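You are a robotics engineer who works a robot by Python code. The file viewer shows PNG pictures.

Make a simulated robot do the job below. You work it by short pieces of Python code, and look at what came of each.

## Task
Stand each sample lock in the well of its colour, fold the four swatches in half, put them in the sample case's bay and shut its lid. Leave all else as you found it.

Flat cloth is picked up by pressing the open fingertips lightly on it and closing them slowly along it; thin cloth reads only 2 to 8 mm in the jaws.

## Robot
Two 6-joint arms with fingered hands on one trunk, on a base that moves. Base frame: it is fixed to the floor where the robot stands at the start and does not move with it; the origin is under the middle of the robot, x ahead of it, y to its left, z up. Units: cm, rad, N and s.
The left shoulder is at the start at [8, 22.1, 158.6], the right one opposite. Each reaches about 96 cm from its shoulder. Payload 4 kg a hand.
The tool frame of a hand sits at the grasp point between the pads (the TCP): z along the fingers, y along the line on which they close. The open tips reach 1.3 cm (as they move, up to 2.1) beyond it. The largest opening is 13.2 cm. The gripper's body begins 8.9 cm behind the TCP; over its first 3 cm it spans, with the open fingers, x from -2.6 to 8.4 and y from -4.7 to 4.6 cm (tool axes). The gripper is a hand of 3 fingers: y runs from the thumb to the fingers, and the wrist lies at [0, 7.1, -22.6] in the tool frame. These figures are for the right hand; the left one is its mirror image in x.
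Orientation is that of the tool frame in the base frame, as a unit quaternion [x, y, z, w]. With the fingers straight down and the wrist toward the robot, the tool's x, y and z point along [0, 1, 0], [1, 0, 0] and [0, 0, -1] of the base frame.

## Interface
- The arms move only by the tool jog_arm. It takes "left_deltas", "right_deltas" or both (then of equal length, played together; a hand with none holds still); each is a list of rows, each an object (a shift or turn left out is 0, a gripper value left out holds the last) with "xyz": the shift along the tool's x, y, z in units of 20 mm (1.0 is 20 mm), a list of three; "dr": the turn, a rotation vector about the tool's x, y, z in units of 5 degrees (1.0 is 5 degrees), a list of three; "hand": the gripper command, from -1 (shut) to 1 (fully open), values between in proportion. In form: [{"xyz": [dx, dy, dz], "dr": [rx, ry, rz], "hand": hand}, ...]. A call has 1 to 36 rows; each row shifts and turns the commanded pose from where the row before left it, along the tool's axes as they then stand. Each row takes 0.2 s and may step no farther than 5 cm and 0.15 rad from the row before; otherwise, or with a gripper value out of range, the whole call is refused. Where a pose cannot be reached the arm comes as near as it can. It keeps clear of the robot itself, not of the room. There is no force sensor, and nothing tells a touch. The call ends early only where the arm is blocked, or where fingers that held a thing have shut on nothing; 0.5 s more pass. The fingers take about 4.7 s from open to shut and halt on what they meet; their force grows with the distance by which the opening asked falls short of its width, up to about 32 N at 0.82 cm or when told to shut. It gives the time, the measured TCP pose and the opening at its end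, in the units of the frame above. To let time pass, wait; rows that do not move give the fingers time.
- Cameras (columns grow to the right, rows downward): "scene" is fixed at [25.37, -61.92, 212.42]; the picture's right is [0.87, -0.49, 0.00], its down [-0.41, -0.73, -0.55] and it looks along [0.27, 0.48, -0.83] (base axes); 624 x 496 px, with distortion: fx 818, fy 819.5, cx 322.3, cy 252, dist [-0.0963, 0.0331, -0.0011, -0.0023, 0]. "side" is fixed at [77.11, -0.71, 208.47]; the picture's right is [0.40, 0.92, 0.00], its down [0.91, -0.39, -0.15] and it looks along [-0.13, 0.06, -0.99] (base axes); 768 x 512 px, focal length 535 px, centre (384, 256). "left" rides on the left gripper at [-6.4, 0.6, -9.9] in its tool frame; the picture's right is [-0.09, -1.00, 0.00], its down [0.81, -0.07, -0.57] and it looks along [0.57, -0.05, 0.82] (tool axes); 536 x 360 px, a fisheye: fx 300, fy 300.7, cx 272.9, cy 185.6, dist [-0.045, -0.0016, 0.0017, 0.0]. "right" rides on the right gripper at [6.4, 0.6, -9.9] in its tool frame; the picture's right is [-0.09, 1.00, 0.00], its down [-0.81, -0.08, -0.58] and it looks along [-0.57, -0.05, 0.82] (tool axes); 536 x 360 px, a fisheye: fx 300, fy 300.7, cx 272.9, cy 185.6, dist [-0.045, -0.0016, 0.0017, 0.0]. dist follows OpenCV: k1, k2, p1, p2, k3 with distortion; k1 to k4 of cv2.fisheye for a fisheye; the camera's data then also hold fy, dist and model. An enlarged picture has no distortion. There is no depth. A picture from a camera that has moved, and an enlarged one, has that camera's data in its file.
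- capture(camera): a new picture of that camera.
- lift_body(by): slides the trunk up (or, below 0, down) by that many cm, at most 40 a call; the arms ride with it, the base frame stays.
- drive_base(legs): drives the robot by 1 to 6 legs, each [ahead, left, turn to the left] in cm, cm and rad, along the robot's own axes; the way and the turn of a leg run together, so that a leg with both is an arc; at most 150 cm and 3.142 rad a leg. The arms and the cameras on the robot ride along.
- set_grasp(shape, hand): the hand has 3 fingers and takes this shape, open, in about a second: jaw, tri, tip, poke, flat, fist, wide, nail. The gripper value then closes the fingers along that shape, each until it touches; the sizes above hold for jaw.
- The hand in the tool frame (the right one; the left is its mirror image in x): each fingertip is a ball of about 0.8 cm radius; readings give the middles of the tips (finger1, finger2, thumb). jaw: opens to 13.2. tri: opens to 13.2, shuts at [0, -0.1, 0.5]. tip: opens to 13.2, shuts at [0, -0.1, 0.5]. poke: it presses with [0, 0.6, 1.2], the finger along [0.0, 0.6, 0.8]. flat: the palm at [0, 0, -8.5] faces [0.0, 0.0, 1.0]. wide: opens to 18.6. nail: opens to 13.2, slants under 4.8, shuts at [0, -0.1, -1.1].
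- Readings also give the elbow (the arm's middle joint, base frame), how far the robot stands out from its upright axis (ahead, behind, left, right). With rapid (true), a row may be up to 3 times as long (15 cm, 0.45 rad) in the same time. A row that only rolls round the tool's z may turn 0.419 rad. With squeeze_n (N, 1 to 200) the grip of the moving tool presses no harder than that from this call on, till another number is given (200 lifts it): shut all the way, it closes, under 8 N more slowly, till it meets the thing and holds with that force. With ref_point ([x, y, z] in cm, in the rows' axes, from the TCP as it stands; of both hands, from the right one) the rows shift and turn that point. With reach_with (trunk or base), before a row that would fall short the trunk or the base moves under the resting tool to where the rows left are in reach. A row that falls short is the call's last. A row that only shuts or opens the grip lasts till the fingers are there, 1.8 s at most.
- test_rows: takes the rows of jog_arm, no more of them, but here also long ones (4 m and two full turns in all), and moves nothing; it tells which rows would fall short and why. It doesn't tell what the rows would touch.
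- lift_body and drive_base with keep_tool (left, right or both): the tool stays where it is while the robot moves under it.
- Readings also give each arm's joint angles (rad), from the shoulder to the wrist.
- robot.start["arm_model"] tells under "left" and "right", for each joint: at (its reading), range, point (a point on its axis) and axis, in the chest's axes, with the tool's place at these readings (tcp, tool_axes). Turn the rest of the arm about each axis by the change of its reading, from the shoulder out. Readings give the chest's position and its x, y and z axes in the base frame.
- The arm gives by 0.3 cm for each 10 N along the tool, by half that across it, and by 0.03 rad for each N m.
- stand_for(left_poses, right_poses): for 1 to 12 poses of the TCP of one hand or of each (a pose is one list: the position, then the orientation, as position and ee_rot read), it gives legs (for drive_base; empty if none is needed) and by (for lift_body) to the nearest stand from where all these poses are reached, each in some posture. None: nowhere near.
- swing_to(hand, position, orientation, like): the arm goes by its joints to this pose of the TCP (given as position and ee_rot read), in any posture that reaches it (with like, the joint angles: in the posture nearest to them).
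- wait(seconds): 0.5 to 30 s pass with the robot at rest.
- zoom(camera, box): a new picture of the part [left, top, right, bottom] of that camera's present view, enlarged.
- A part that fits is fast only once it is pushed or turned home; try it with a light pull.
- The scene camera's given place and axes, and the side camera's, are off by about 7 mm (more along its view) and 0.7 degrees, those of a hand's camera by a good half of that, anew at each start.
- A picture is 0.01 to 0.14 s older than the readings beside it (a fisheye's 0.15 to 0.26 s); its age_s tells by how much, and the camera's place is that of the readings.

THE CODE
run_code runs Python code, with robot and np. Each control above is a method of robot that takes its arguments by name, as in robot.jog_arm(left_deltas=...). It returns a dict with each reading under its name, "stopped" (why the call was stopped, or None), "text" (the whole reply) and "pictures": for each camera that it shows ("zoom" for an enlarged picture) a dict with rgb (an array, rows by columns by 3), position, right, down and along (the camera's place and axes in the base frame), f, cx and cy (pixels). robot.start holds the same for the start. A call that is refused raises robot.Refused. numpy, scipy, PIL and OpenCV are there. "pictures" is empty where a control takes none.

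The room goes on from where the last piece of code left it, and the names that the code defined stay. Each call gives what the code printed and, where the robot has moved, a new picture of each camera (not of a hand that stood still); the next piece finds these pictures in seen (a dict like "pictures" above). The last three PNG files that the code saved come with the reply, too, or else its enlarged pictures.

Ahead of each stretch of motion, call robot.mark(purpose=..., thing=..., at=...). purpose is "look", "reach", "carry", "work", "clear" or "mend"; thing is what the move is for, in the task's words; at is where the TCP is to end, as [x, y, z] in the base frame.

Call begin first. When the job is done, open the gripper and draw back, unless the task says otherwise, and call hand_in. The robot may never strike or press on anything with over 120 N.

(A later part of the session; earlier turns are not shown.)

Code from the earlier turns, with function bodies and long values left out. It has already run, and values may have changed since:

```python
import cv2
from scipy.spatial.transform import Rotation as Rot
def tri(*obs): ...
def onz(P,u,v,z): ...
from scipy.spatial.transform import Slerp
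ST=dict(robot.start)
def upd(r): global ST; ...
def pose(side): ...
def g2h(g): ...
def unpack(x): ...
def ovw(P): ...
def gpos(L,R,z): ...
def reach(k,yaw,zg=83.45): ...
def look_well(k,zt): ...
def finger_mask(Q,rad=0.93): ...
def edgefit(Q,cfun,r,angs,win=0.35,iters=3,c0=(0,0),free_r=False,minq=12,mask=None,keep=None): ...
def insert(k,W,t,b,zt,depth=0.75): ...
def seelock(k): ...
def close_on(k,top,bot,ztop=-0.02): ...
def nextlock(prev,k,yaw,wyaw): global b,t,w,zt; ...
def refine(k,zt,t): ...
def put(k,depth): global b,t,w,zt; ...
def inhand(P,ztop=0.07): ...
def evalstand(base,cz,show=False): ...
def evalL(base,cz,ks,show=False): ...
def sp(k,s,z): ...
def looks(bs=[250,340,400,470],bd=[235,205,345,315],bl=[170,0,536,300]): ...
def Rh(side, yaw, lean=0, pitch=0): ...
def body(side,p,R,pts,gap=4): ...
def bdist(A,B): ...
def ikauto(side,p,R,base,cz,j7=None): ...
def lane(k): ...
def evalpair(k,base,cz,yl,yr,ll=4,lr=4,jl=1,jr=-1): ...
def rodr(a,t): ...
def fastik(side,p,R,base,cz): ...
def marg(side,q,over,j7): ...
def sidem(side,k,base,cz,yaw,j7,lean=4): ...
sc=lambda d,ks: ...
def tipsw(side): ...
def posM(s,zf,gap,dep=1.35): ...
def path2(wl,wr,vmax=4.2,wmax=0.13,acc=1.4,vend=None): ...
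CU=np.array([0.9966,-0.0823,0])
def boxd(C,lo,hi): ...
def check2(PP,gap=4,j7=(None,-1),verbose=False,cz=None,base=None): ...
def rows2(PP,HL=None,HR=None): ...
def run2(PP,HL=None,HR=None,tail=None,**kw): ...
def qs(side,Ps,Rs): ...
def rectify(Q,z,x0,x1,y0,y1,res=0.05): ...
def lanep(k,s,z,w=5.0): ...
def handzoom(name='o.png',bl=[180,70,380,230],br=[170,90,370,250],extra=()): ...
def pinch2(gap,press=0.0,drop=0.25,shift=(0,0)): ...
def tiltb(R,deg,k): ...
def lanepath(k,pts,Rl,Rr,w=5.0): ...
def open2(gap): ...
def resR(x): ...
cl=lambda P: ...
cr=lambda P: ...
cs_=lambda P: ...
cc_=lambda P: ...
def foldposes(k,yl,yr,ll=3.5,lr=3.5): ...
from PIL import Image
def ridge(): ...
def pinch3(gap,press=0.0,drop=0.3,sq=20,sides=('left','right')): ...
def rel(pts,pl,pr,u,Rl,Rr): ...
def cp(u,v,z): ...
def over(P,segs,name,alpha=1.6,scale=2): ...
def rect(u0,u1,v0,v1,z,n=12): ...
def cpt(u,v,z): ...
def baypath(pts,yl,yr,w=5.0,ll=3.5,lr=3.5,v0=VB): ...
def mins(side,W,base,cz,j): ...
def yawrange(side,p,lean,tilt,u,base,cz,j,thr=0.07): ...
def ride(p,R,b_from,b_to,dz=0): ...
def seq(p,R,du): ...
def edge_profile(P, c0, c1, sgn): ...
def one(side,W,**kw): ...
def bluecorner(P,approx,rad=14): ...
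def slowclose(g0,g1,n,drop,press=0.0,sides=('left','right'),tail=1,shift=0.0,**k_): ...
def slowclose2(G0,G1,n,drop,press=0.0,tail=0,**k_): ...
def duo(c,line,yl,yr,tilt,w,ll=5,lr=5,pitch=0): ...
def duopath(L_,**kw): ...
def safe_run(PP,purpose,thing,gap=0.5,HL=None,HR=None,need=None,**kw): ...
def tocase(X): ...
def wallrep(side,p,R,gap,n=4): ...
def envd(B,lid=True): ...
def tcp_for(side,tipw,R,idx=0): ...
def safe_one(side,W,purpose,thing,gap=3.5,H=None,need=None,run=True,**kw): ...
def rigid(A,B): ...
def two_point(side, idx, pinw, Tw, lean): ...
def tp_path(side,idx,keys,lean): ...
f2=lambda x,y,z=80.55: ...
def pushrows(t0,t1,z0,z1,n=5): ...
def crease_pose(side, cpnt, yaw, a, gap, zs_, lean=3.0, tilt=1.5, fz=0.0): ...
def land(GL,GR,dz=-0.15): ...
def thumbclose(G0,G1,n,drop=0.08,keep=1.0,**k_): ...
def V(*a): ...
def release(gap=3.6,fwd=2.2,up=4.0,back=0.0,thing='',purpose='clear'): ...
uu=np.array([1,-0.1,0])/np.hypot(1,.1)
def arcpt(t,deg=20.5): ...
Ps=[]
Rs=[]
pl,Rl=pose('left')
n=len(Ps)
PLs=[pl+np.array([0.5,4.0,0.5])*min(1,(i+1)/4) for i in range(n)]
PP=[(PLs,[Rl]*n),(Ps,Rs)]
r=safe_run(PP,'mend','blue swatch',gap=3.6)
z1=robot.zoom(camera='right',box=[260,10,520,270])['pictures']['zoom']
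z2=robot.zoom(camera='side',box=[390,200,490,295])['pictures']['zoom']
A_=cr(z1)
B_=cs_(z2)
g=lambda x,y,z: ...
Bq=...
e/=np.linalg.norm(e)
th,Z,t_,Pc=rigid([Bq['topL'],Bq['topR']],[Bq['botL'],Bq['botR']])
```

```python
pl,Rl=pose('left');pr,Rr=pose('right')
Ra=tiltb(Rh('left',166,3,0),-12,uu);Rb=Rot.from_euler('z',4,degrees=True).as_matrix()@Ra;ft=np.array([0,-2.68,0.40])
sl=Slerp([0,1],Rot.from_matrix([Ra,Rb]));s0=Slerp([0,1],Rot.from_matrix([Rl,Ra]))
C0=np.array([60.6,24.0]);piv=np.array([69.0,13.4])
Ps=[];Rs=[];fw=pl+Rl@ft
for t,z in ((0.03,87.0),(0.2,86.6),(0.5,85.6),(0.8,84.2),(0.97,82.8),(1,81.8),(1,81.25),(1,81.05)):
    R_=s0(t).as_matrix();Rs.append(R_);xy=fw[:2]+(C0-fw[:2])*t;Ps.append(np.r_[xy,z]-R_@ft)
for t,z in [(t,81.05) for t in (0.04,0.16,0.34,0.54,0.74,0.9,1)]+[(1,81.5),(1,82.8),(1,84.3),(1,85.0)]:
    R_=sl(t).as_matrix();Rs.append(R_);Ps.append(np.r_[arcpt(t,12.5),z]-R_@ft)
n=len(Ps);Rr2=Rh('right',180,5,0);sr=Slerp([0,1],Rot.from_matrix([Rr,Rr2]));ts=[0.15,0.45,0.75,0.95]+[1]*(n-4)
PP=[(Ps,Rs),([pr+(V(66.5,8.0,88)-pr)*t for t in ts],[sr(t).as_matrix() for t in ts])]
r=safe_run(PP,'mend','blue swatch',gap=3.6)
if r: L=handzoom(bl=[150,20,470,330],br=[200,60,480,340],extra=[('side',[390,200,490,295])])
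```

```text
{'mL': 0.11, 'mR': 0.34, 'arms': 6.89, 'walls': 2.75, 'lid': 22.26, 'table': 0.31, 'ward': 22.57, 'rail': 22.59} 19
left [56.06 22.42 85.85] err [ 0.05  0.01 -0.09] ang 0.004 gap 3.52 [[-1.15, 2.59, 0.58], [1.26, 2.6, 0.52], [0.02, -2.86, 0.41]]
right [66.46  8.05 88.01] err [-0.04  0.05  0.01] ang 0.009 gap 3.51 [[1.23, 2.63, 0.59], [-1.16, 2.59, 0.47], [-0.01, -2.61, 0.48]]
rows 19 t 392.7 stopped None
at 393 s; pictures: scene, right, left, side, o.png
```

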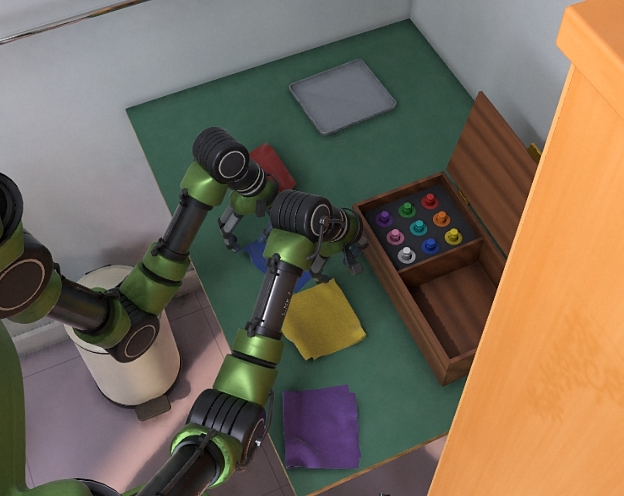

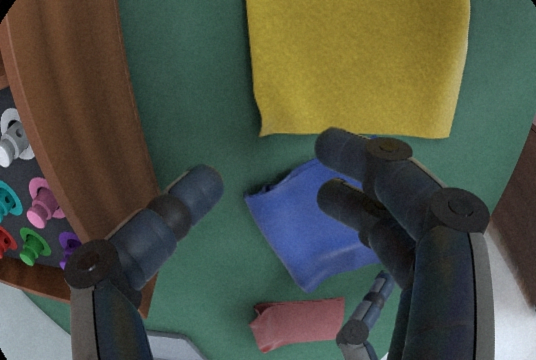

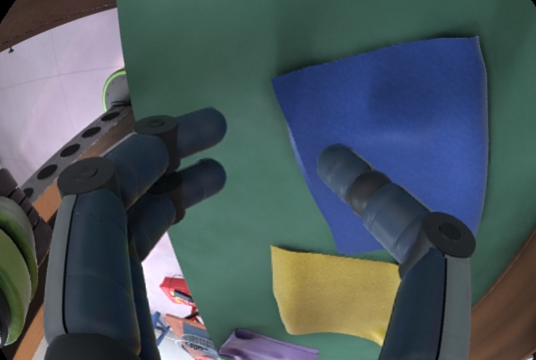

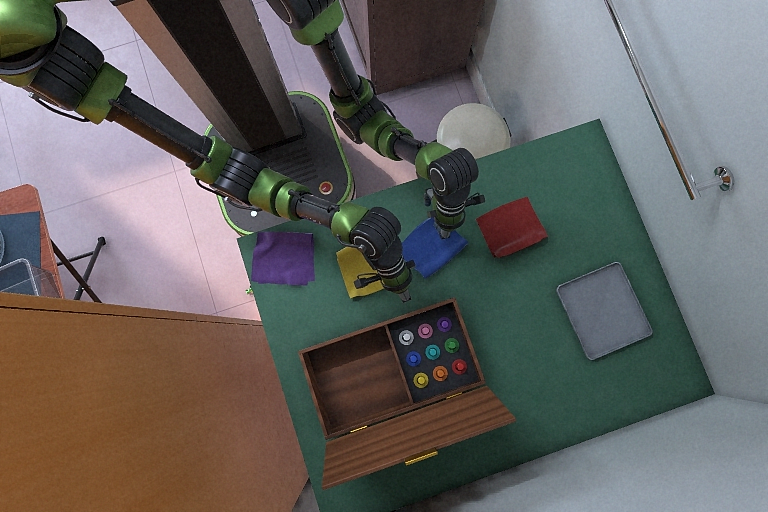

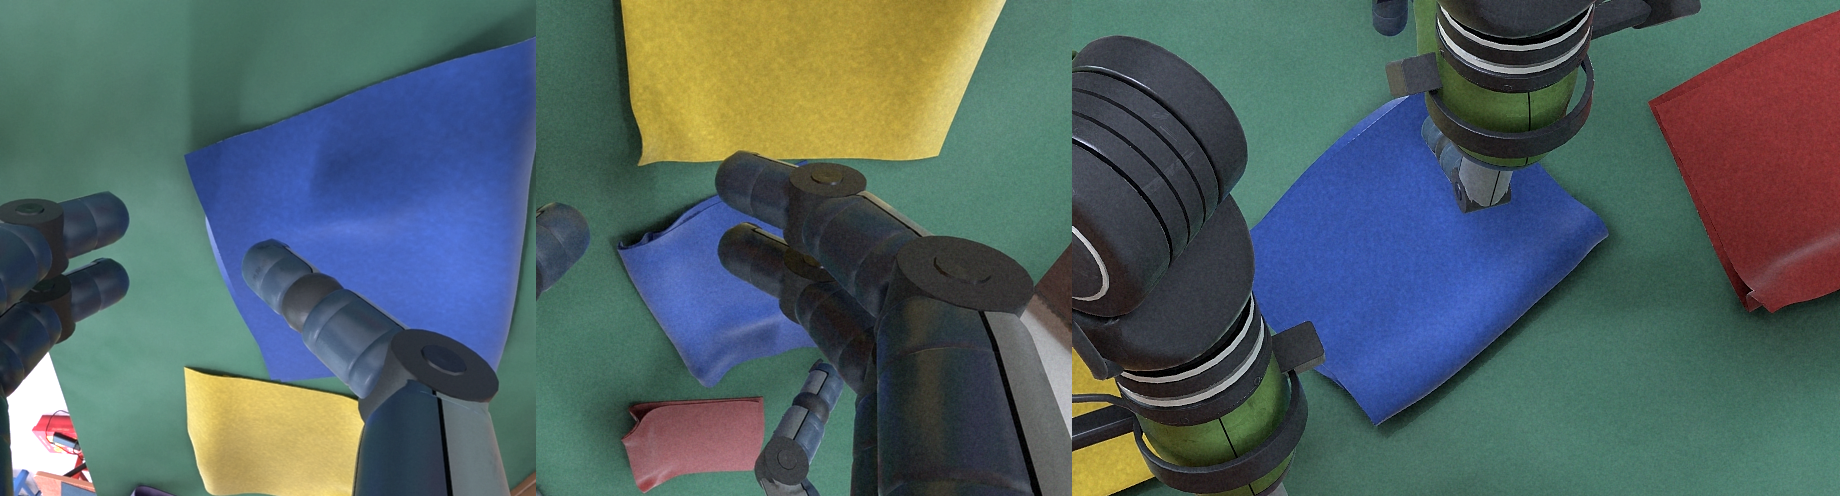

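```python
z1=robot.zoom(camera='left',box=[250,15,510,275])['pictures']['zoom'];z2=robot.zoom(camera='right',box=[225,115,405,305])['pictures']['zoom']
Image.fromarray(cv2.resize(cv2.convertScaleAbs(z1['rgb'],alpha=2.4),None,fx=1.6,fy=1.6,interpolation=cv2.INTER_CUBIC)).save('a.png');Image.fromarray(cv2.resize(cv2.convertScaleAbs(z2['rgb'],alpha=2.4),None,fx=1.6,fy=1.6,interpolation=cv2.INTER_CUBIC)).save('b.png')
PL=cl(seen['left']);ZS=cs_(L[2])
print('topL',onz(PL,273,79,80.2),'botR',onz(PL,338,253,80.0),'crL',tri((PL,479,37),(ZS,1608-1072,237)),'crR',tri((cr(L[1]),618-536,246),(ZS,1376-1072,428)))
```

```text
topL [55.02 24.08 80.2 ] botR [59.19 10.42 80.  ] crL (array([65.42, 27.55, 81.32]), [0.05, 0.05]) crR (array([69.11, 14.46, 80.94]), [0.04, 0.04])
at 393 s; pictures: a.png, b.png
```

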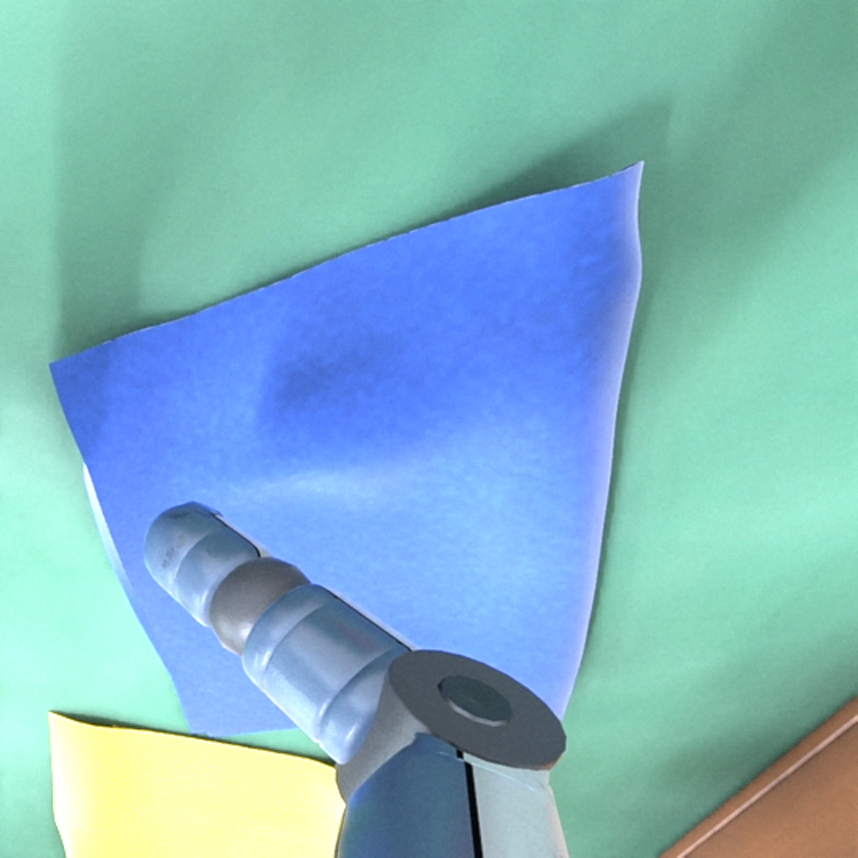

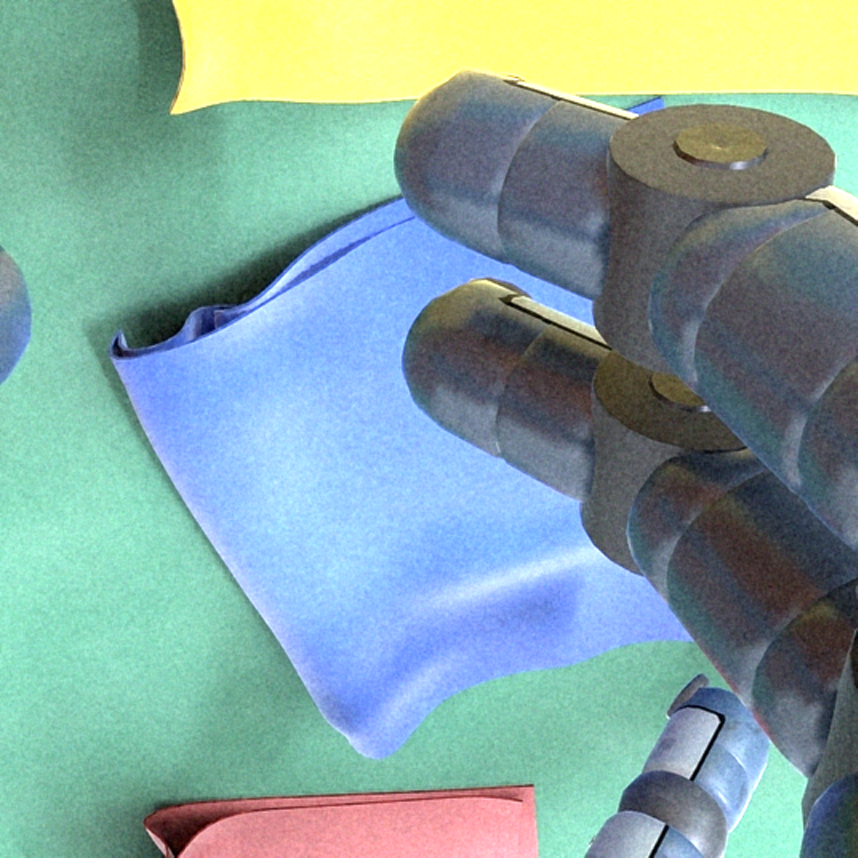

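```python
def edge_pose(side,epnt,yaw,out,gap,lean=2.0,pitch=1.8,z=81.3):
    # fingers' middle 'out' cm outside the edge point, along the closing line
    R=Rh(side,yaw,lean,pitch);y=R[:,1]*[1,1,0];y/=np.linalg.norm(y)
    return np.r_[(epnt+out*y-R@np.array([0,gap/2+0.8,0.5]))[:2],z],R
eL=np.array([55.0,24.08,0]);eR=np.array([59.3,10.7,0]);ev=(eR-eL)/np.linalg.norm(eR-eL)
base=np.array(ST['robot x, y, heading']);cz=ST['chest position'][2]
print(yawrange('left',V(57.5,22.5,81.4),2,0,CU,base,cz,1),yawrange('left',V(57.5,22.5,92),2,5,CU,base,cz,1))
GL=edge_pose('left',eL+2.4*ev,184,1.45,3.9);GR=edge_pose('right',eR-2.3*ev,197,1.3,3.8)
print(GL[0],GR[0],np.linalg.norm(GL[0]-GR[0]),check2([([GL[0]],[GL[1]]),([GR[0]],[GR[1]])],gap=3.9,verbose=True))
```

```text
(124, 182) (144, 178)
0 [57.01 21.9  81.3 ] [ 0.38  0.05  0.    2.13  0.2  -1.48  2.95] 0.05 [59.92 13.28 81.3 ] [-0.88  0.64  0.    1.25 -0.34 -1.24 -2.59] 0.41 0.5
[57.01 21.9  81.3 ] [59.92 13.28 81.3 ] 9.105558546520387 {'mL': 0.05, 'mR': 0.41, 'arms': 0.5, 'walls': 9.45, 'lid': 30.19, 'table': -0.08, 'ward': 25.95, 'rail': 33.39}
at 393 s; pictures: none, as the robot has not moved
```

```python
def closed_pose(G,gap,g1=1.2):
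    y=G[1][:,1]*[1,1,0];y/=np.linalg.norm(y);return G[0]-y*(gap-g1)/2,G[1]
for (il,yl,ll),(ir,yr,lr) in (((1.9,180,4),(2.1,195,4)),((1.7,180,5),(2.0,193,5)),((1.6,181,4),(2.0,192,4))):
    GL=edge_pose('left',eL+il*ev,yl,1.5,4.0,ll,1.6,81.35);GR=edge_pose('right',eR-ir*ev,yr,1.3,3.8,lr,1.6,81.35)
    CL_,CR_=closed_pose(GL,4.0),closed_pose(GR,3.8)
    print(np.linalg.norm(CL_[0]-CR_[0]),check2([([GL[0]],[GL[1]]),([GR[0]],[GR[1]])],gap=3.9),check2([([CL_[0]],[CL_[1]]),([CR_[0]],[CR_[1]])],gap=1)['arms'],GR[0]+GR[1]@[1.19,2.7,.5],GR[0]+GR[1]@[0,-2.8,.4])
```

```text
9.443332259816263 {'mL': 0.12, 'mR': 0.44, 'arms': 2.15, 'walls': 9.22, 'lid': 29.96, 'table': -0.06, 'ward': 25.64, 'rail': 31.98} 1.79 [57.71 11.22 80.69] [62.71 13.77 81.03]
9.856099739244447 {'mL': 0.12, 'mR': 0.48, 'arms': 2.94, 'walls': 9.1, 'lid': 29.83, 'table': -0.08, 'ward': 25.55, 'rail': 31.4} 2.63 [57.69 11.16 80.67] [62.78 13.53 81.03]
10.027997422056572 {'mL': 0.11, 'mR': 0.5, 'arms': 2.62, 'walls': 9.1, 'lid': 29.83, 'table': -0.06, 'ward': 25.74, 'rail': 31.81} 2.35 [57.66 11.18 80.69] [62.79 13.46 81.03]
at 393 s; pictures: none, as the robot has not moved
```

```python
GL=edge_pose('left',eL+1.9*ev,180,1.5,4.0,4,1.0,81.33);GR=edge_pose('right',eR-2.15*ev,195,1.3,3.8,4,1.0,81.33)
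pl,Rl=pose('left');pr,Rr=pose('right');sl=Slerp([0,1],Rot.from_matrix([Rl,GL[1]]));sr=Slerp([0,1],Rot.from_matrix([Rr,GR[1]]))
wl=[(GL[0]+[-0.3,0.5,3.8],sl(0.7).as_matrix()),(GL[0]+[0,0,1.6],GL[1]),GL];wr=[(GR[0]+[1.5,-1.3,4.5],sr(0.75).as_matrix()),(GR[0]+[0,0,1.6],GR[1]),GR]
PP=path2(wl,wr,vmax=3,acc=1.0,vend=0.3)
r=safe_run(PP,'mend','blue swatch',gap=3.9,HL=4.0,HR=3.8)
if r: L=handzoom(bl=[160,60,400,300],br=[160,80,400,320])
```

```text
{'mL': 0.1, 'mR': 0.43, 'arms': 2.06, 'walls': 4.03, 'lid': 23.34, 'table': -0.05, 'ward': 22.87, 'rail': 30.61} 11
left [56.85 22.31 81.56] err [-0.02  0.    0.23] ang 0.007 gap 3.88 [[-1.23, 2.82, 0.47], [1.25, 2.85, 0.66], [0.01, -2.93, 0.36]]
right [59.93 13.08 81.55] err [-0.07  0.01  0.22] ang 0.004 gap 3.75 [[1.18, 2.6, 0.54], [-1.19, 2.76, 0.49], [0.07, -2.8, 0.37]]
rows 11 t 395.5 stopped None
at 395 s; pictures: scene, right, left, side, o.png
```

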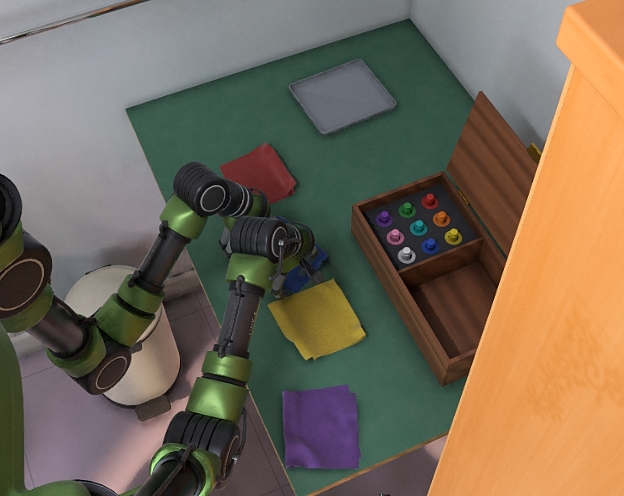

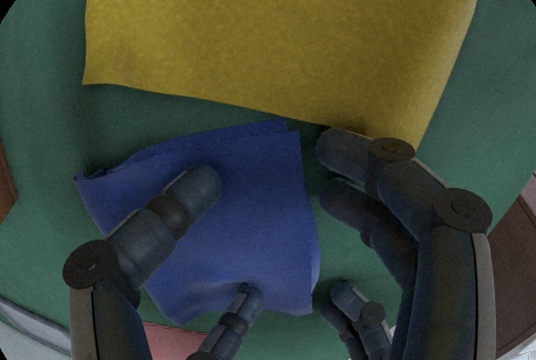

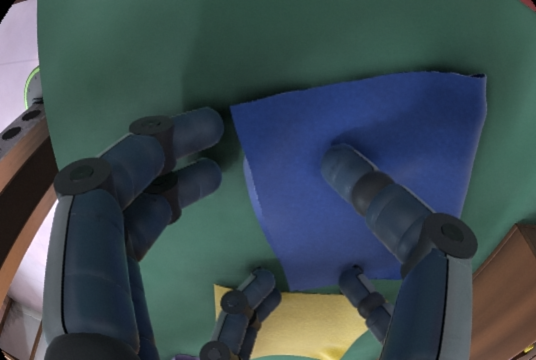

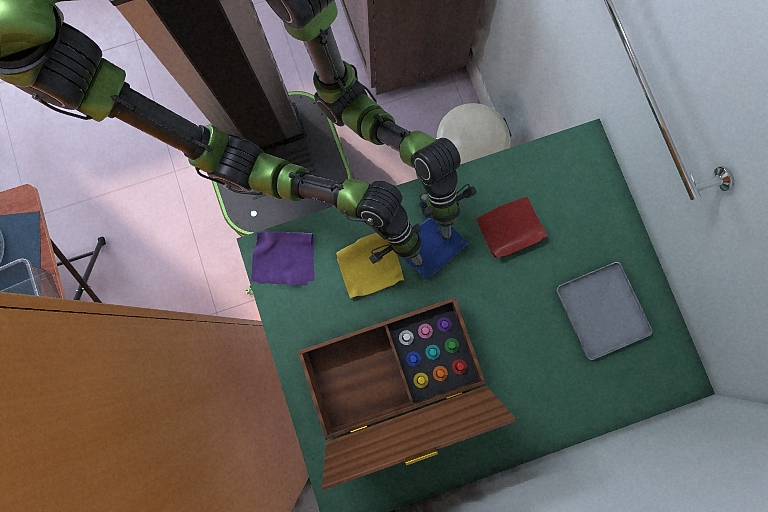

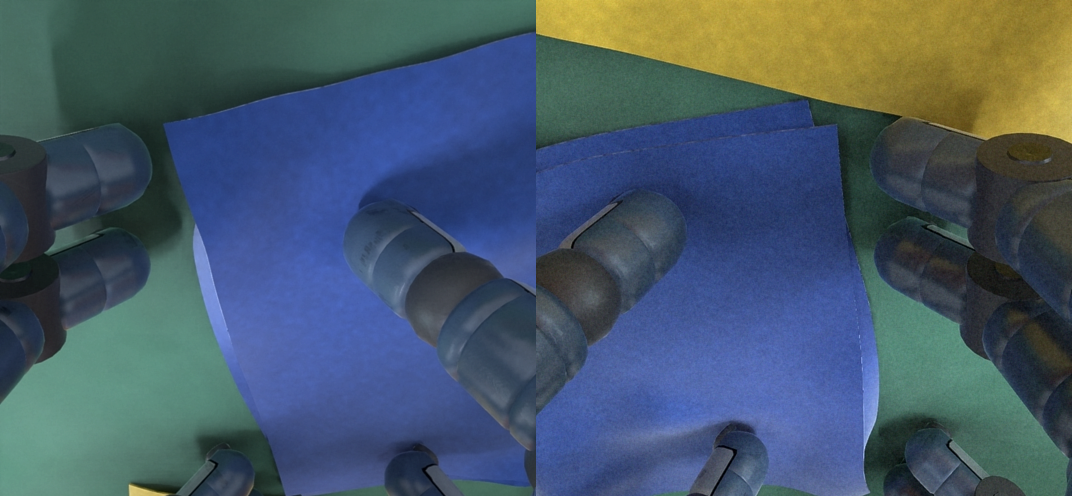

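```python
import inspect
L=handzoom('o.png',bl=[150,50,410,260],br=[140,60,400,270],extra=[('side',[400,40,640,240])])
Image.fromarray(robot.capture(camera='scene')['pictures']['scene']['rgb']).save('s.png')
Image.fromarray(robot.capture(camera='side')['pictures']['side']['rgb']).save('d.png')
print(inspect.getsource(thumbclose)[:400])
```

```text
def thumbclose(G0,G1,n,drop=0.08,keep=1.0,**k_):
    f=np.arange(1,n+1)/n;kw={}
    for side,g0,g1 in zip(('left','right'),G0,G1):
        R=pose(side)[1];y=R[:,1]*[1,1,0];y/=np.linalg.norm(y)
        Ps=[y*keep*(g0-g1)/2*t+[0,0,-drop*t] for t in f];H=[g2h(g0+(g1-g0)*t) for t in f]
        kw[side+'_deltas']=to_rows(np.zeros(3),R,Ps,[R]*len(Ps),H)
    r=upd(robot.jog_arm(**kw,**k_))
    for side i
at 395 s; pictures: o.png, s.png, d.png
```

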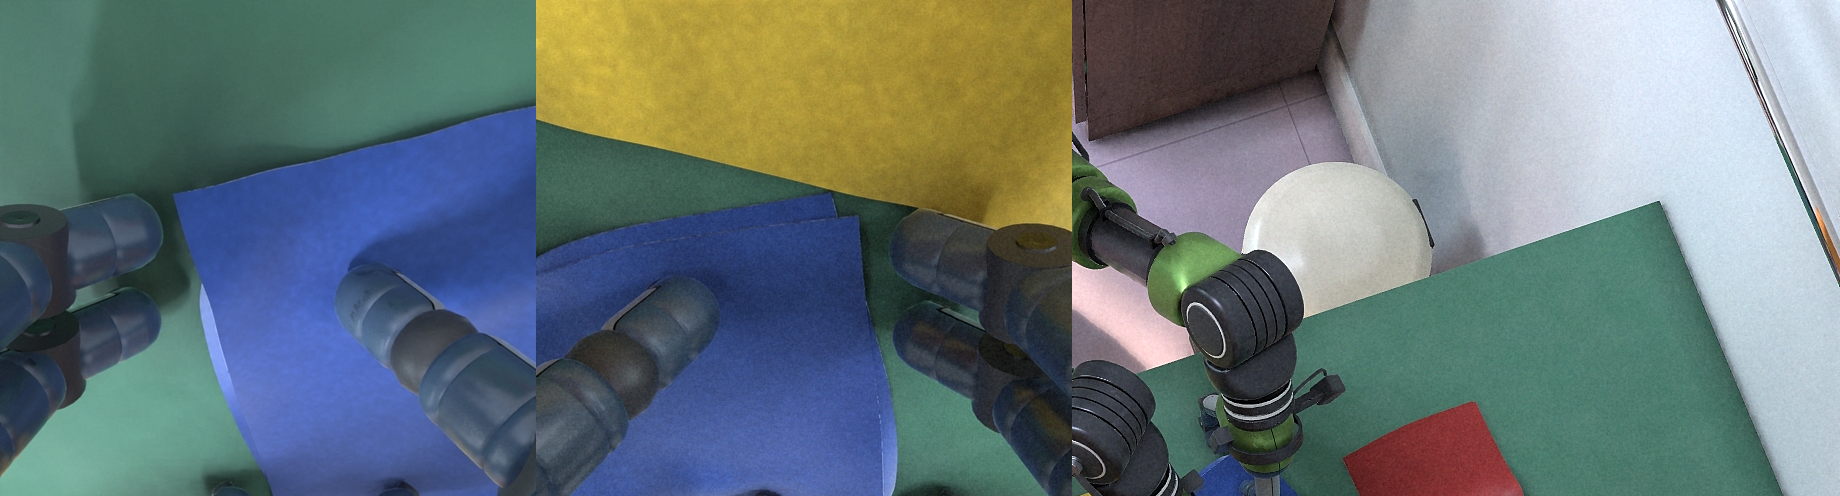

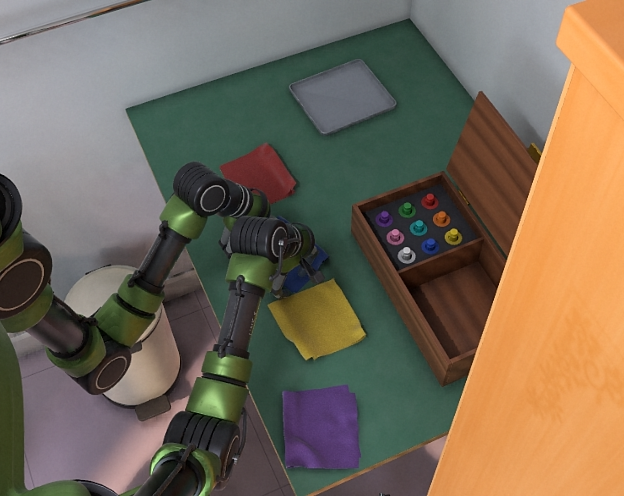

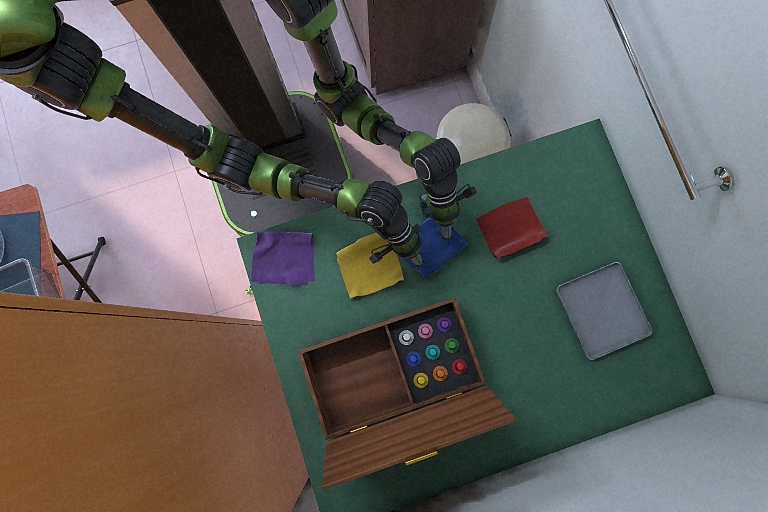

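```python
robot.mark(purpose='reach',thing='blue swatch',at=[59.6,17.8,81.4])
r=thumbclose((3.9,3.8),(1.2,1.2),7,keep=-1.0)
L=handzoom('o.png',bl=[150,50,410,260],br=[140,60,400,270])
```

```text
left [58.18, 22.23, 81.4] 1.23 [[-1.16, 0.97, 0.32], [1.15, 0.9, 0.27], [-0.02, -0.89, 0.09]]
right [61.24, 13.39, 81.47] 1.24 [[1.21, 1.15, 0.44], [-1.17, 1.24, 0.54], [-0.07, -1.42, 0.45]]
397.5 None
at 398 s; pictures: scene, right, left, side, o.png
```

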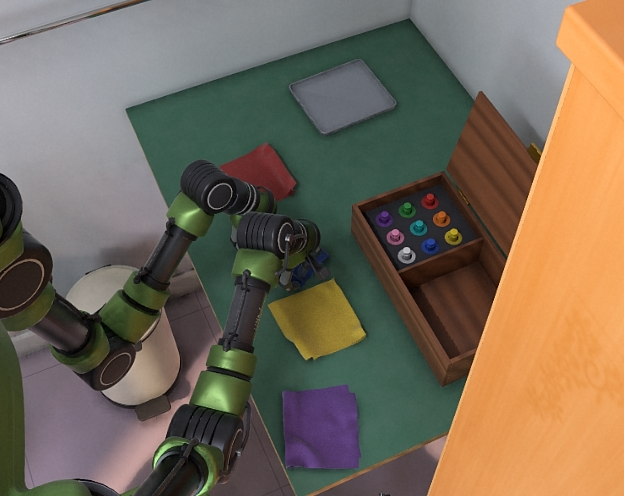

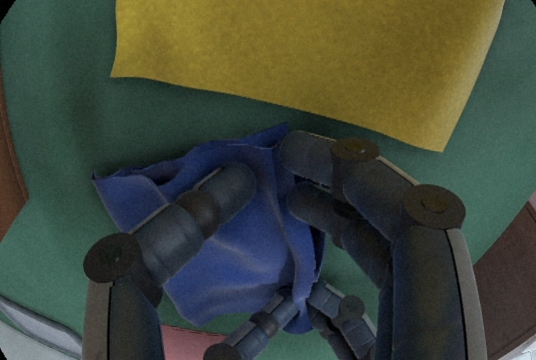

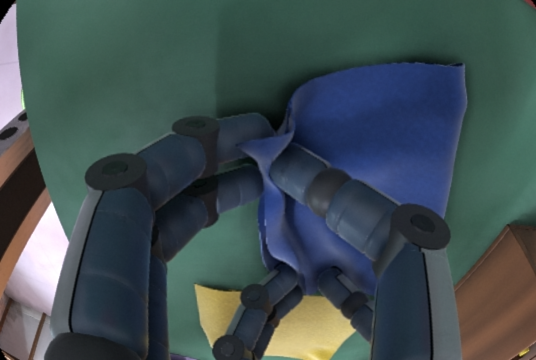

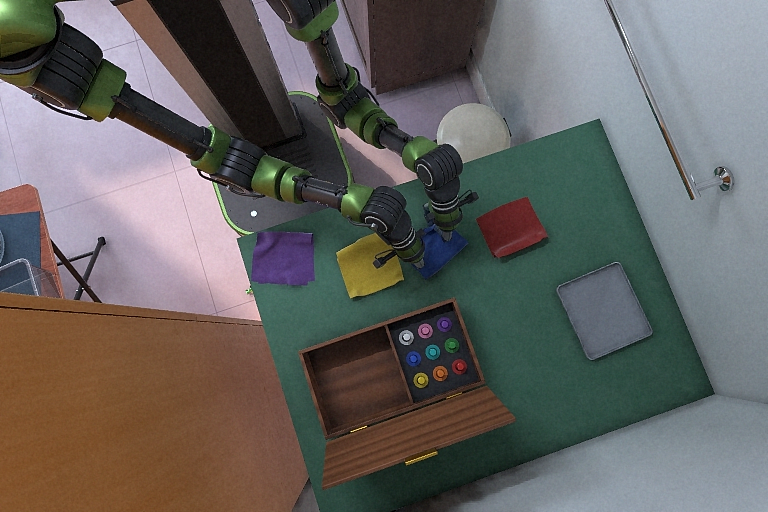

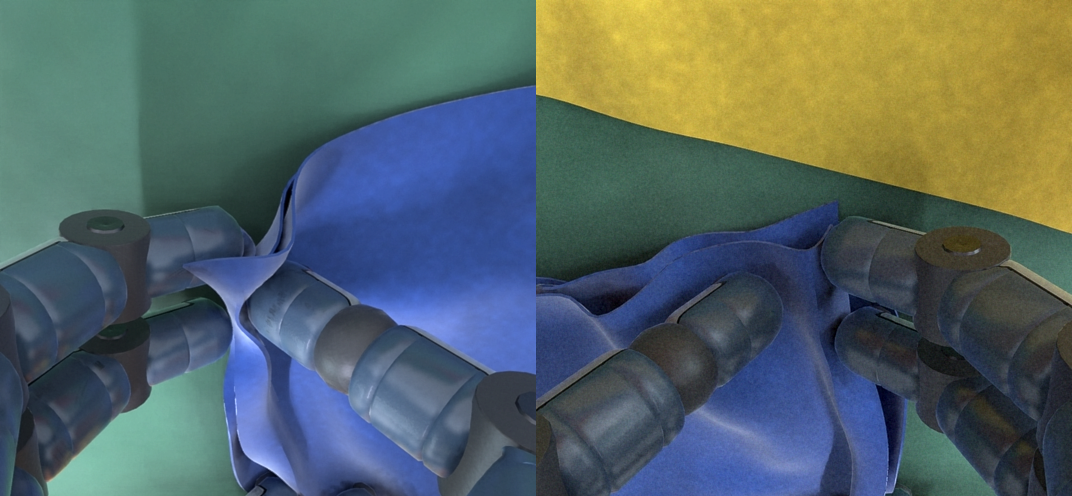

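```python
r=upd(robot.jog_arm(left_deltas=[{'hand':-1}],right_deltas=[{'hand':-1}],squeeze_n=10))
for s in ('left','right'): print(s,ST[s+'_position'],ST[s+'_finger_gap'],ST[s+'_fingertips'])
print(r['stopped'],ST['clock'])
L=handzoom('o.png',bl=[150,50,410,260],br=[140,60,400,270])
```

```text
left [58.15, 22.23, 81.38] 0.81 [[-1.26, 0.85, 0.35], [1.13, 0.78, 0.3], [0.0, -0.69, 0.09]]
right [61.14, 13.38, 81.64] 0.0 [[1.16, 0.85, 0.63], [-1.28, 0.58, 0.62], [0.03, -0.4, 0.44]]
None 399.5
at 400 s; pictures: scene, right, left, side, o.png
```

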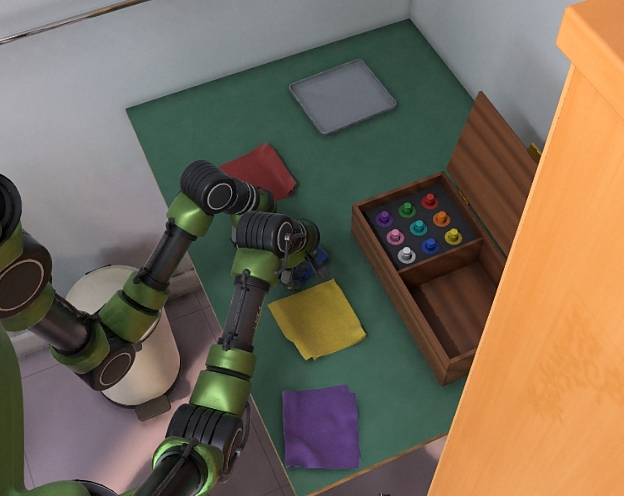

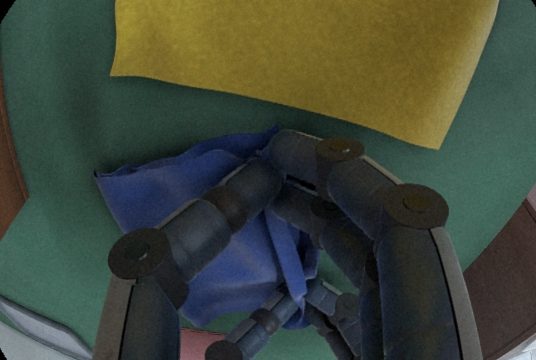

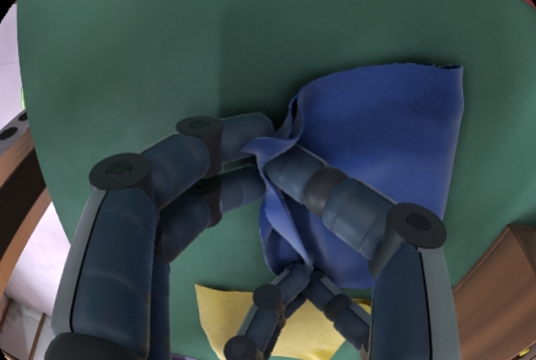

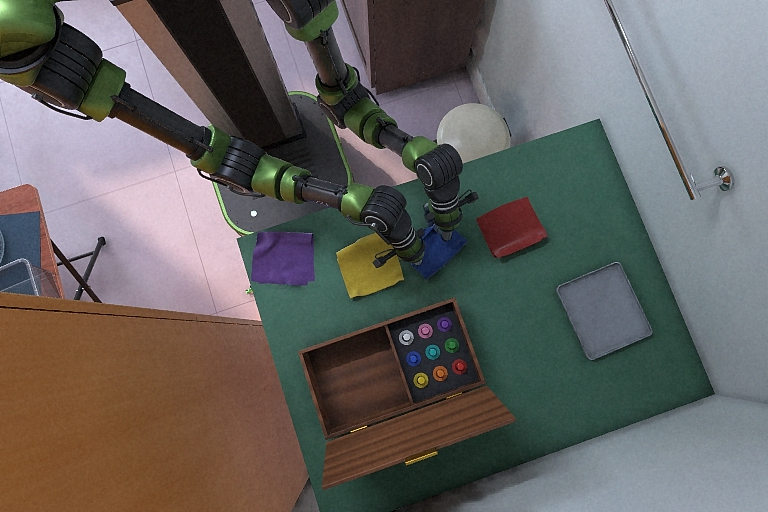

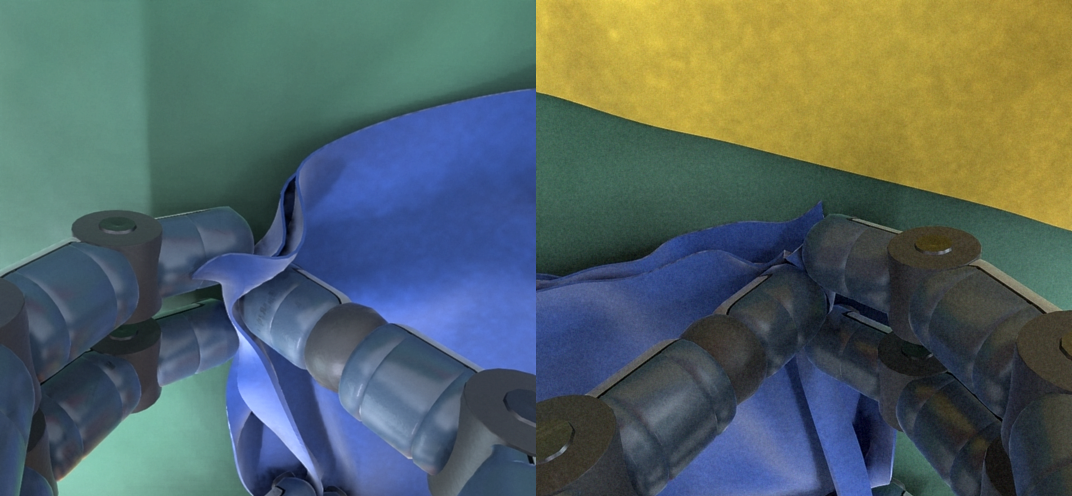

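```python
pL,RL=pose('left');pR,RR=pose('right')
fw=np.array([np.cos(np.radians(17)),np.sin(np.radians(17)),0])
d=fw*0.8+[0,0,3.2]
PP=path2([(pL+d,RL)],[(pR+d,RR)],vmax=0.8,acc=0.4)
r=safe_run(PP,'carry','blue swatch')
L=handzoom('o.png',bl=[150,50,410,260],br=[140,60,400,270])
```

```text
{'mL': 0.09, 'mR': 0.41, 'arms': 1.73, 'walls': 7.97, 'lid': 28.55, 'table': 0.19, 'ward': 25.24, 'rail': 31.21} 7
left [58.99 22.5  84.59] err [0.07 0.04 0.01] ang 0.000 gap 0.81 [[-1.26, 0.85, 0.35], [1.13, 0.78, 0.3], [0.0, -0.69, 0.09]]
right [61.97 13.66 84.46] err [ 0.06  0.05 -0.38] ang 0.003 gap 0.0 [[1.14, 0.68, 0.64], [-1.28, 0.58, 0.62], [0.03, -0.4, 0.44]]
rows 7 t 403.8 stopped None
at 404 s; pictures: scene, right, left, side, o.png
```

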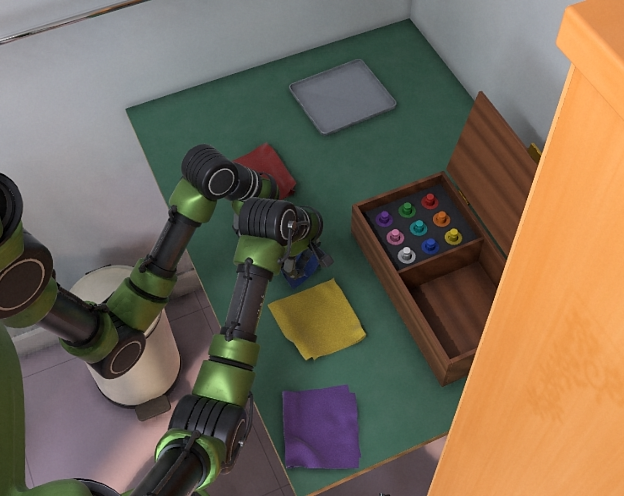

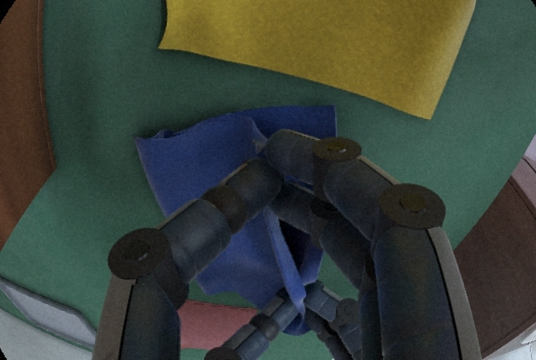

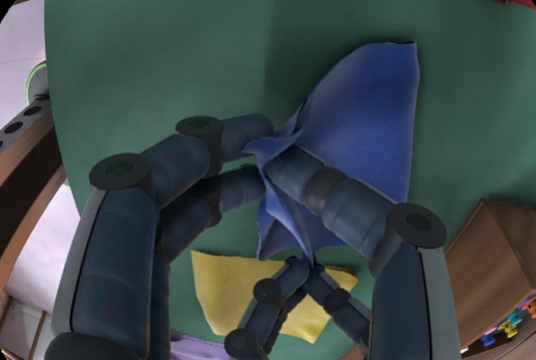

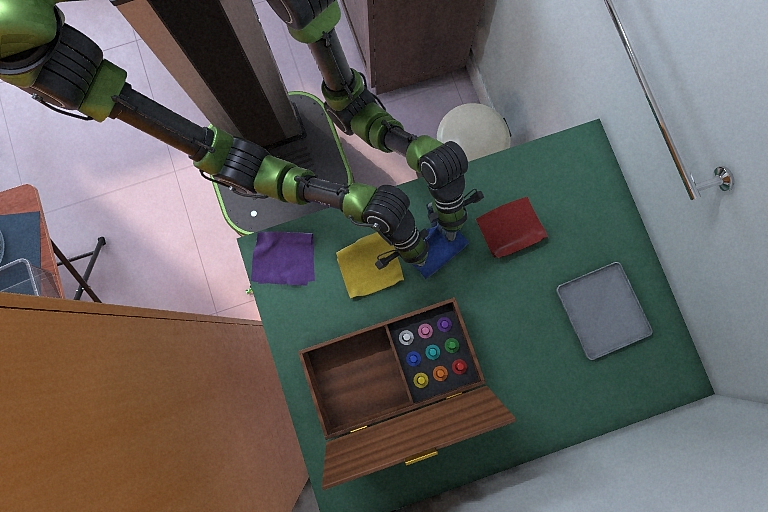

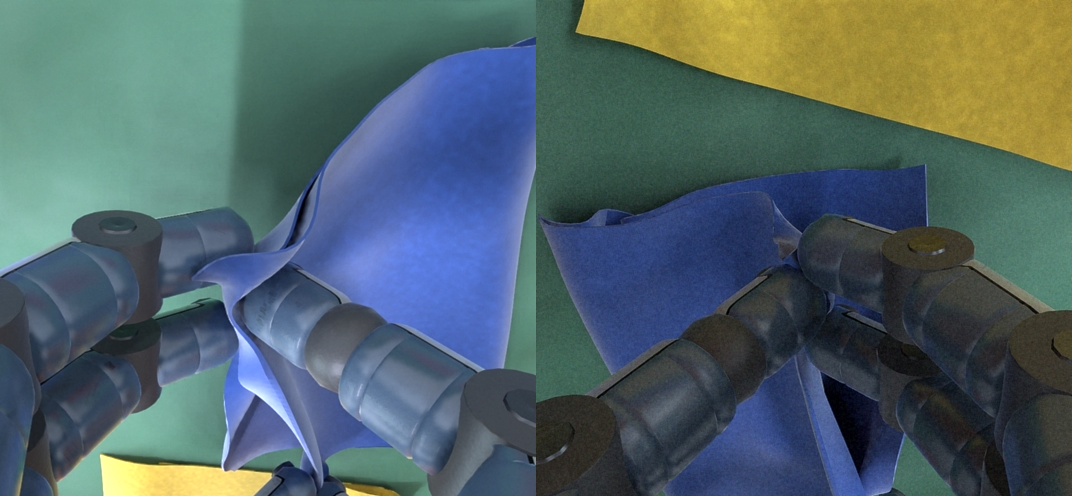

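```python
Z=L[1]
Zc=cr(L[1])
for nm,uv in dict(botcorner=(389,166),bot_edge1=(391,222),bot_edge2=(369,435),bot_edge3=(357,490),crease_r=(5,218),side1=(250,178),side2=(130,197)).items():
    print(nm,onz(Zc,*uv,80.1))
for s in ('left','right'):
    p,R=pose(s);print(s,[ (p+R@np.array(t)).round(2) for t in ST[s+'_fingertips']])
print(GL,GR)
```

```text
botcorner [59.3  11.67 80.1 ]
bot_edge1 [58.75 13.25 80.1 ]
bot_edge2 [56.76 22.47 80.1 ]
bot_edge3 [56.22 26.23 80.1 ]
crease_r [69.44 14.97 80.1 ]
side1 [62.83 12.62 80.1 ]
side2 [65.98 13.72 80.1 ]
left [array([58.15, 23.74, 84.14]), array([58.21, 21.36, 84.35]), array([59.68, 22.49, 84.51])]
right [array([61.6 , 12.43, 83.73]), array([61.08, 14.79, 83.93]), array([62.36, 13.77, 84.02])]
(array([56.87, 22.31, 81.33]), array([[-0.  , -1.  ,  0.02],
       [-1.  , -0.  , -0.07],
       [ 0.07, -0.02, -1.  ]])) (array([60.  , 13.07, 81.33]), array([[ 0.26, -0.97, -0.  ],
       [-0.96, -0.26,  0.07],
       [-0.07, -0.02, -1.  ]]))
at 404 s; pictures: none, as the robot has not moved
```

```python
pL,RL=pose('left');pR,RR=pose('right')
RL2=Rh('left',180,9,1);RR2=Rh('right',196,1.0,-2.5)
PP=path2([(pL+[-0.4,0,-0.5],RL2)],[(np.array([61.15,13.95,82.1]),RR2)],vmax=1.0,acc=0.5)
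print(check2(PP,gap=0.5),check2(PP,gap=5.3))
```

```text
{'mL': 0.07, 'mR': 0.41, 'arms': 1.72, 'walls': 7.95, 'lid': 28.55, 'table': 0.87, 'ward': 25.26, 'rail': 29.63} {'mL': 0.07, 'mR': 0.41, 'arms': 1.72, 'walls': 7.05, 'lid': 27.65, 'table': 0.8, 'ward': 25.26, 'rail': 29.63}
at 404 s; pictures: none, as the robot has not moved
```

```python
r=safe_run(PP,'mend','blue swatch')
r=upd(robot.jog_arm(right_deltas=[{'hand':g2h(5.3)}]));print(ST['right_finger_gap'],ST['right_fingertips'],r['stopped'])
L=handzoom('o.png',bl=[150,50,410,260],br=[140,60,400,270])
```

```text
{'mL': 0.07, 'mR': 0.41, 'arms': 1.72, 'walls': 7.95, 'lid': 28.55, 'table': 0.87, 'ward': 25.26, 'rail': 29.63} 5
left [58.58 22.5  84.06] err [-0.01  0.   -0.03] ang 0.003 gap 0.81 [[-1.26, 0.85, 0.35], [1.13, 0.78, 0.3], [0.0, -0.69, 0.09]]
right [61.2  13.97 82.14] err [0.05 0.02 0.04] ang 0.006 gap 0.0 [[1.14, 0.68, 0.64], [-1.28, 0.58, 0.62], [0.03, -0.4, 0.44]]
rows 5 t 408.7 stopped None
5.28 [[1.15, 3.43, 0.44], [-1.23, 3.44, 0.43], [0.02, -3.62, 0.42]] None
at 410 s; pictures: scene, right, left, side, o.png
```

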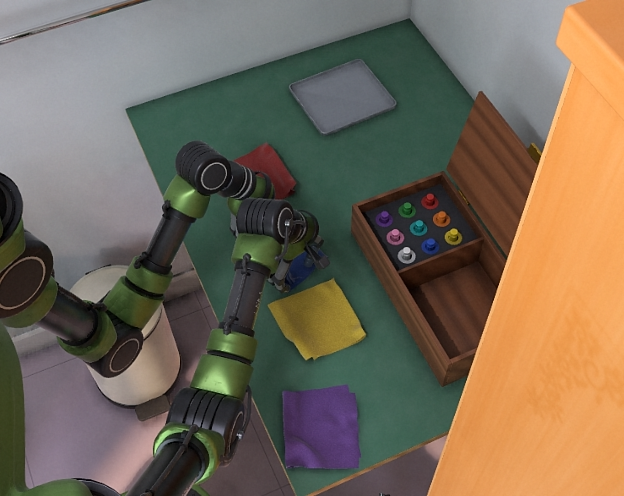

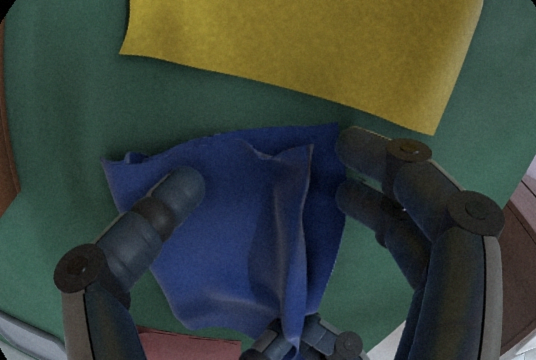

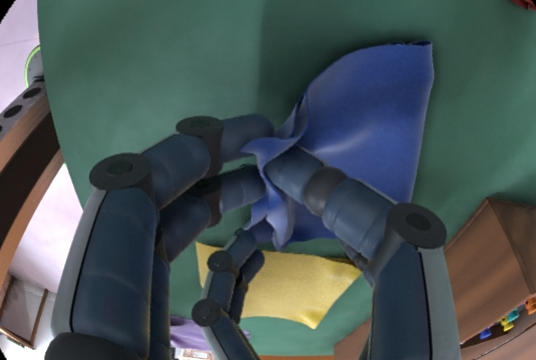

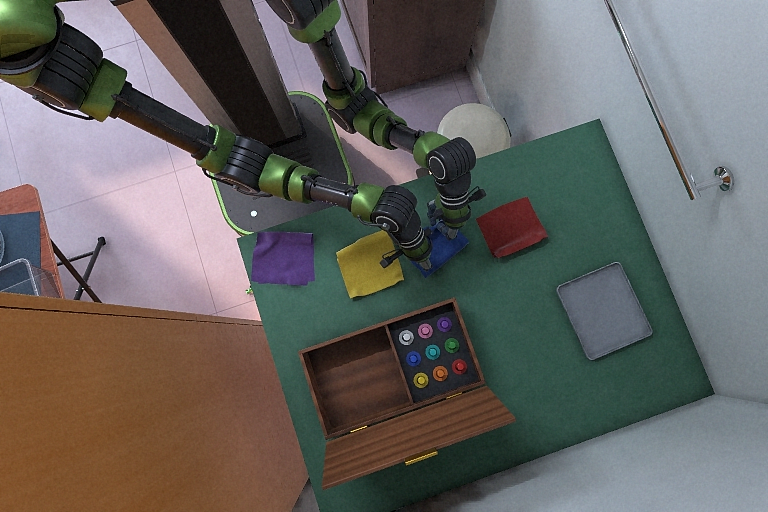

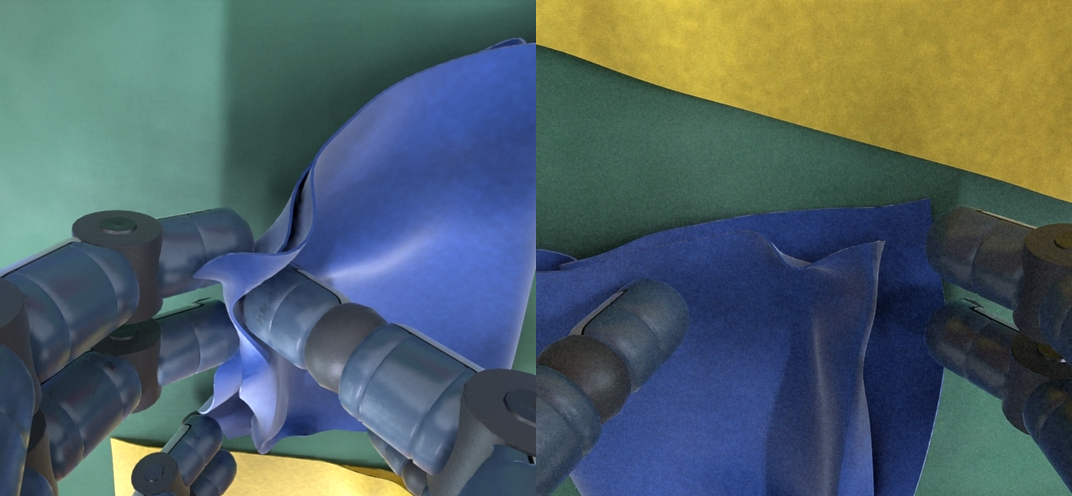

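```python
Zc=cr(L[1])
for nm,uv in dict(botcorner=(394,199),bot_edge1=(408,290),bot_edge2=(406,370),side1=(250,211),side2=(130,232)).items():
    print(nm,onz(Zc,*uv,80.1))
def tipsW(s):
    p,R=pose(s);return np.array([(p+R@np.array(t)) for t in ST[s+'_fingertips']]).round(2)
print(tipsW('right'))
r=safe_one('right',[(np.array([61.2,13.95,81.15]),RR2)],'mend','blue swatch',gap=5.3,vmax=0.6,acc=0.4)
print(tipsW('right'))
Z=robot.zoom(camera='right',box=[140,60,400,270])
```

```text
botcorner [58.75 11.67 80.1 ]
bot_edge1 [57.59 13.98 80.1 ]
bot_edge2 [56.73 16.6  80.1 ]
side1 [61.94 12.52 80.1 ]
side2 [64.59 13.51 80.1 ]
[[58.21 11.88 81.79]
 [57.54 14.16 81.85]
 [64.66 14.94 81.52]]
{'mL': 0.07, 'mR': 0.4, 'arms': 2.39, 'walls': 7.66, 'lid': 28.38, 'table': -0.15, 'ward': 25.74, 'rail': 29.58} 4
right [61.24 14.04 81.55] err [0.04 0.09 0.4 ] gap 5.29 [[1.15, 3.43, 0.44], [-1.23, 3.44, 0.43], [0.05, -3.49, 0.36]] t 410.8 None
[[58.24 12.   81.19]
 [57.58 14.28 81.24]
 [64.6  14.95 81.09]]
at 411 s; pictures: scene, right, side, 621_zoom.png
```

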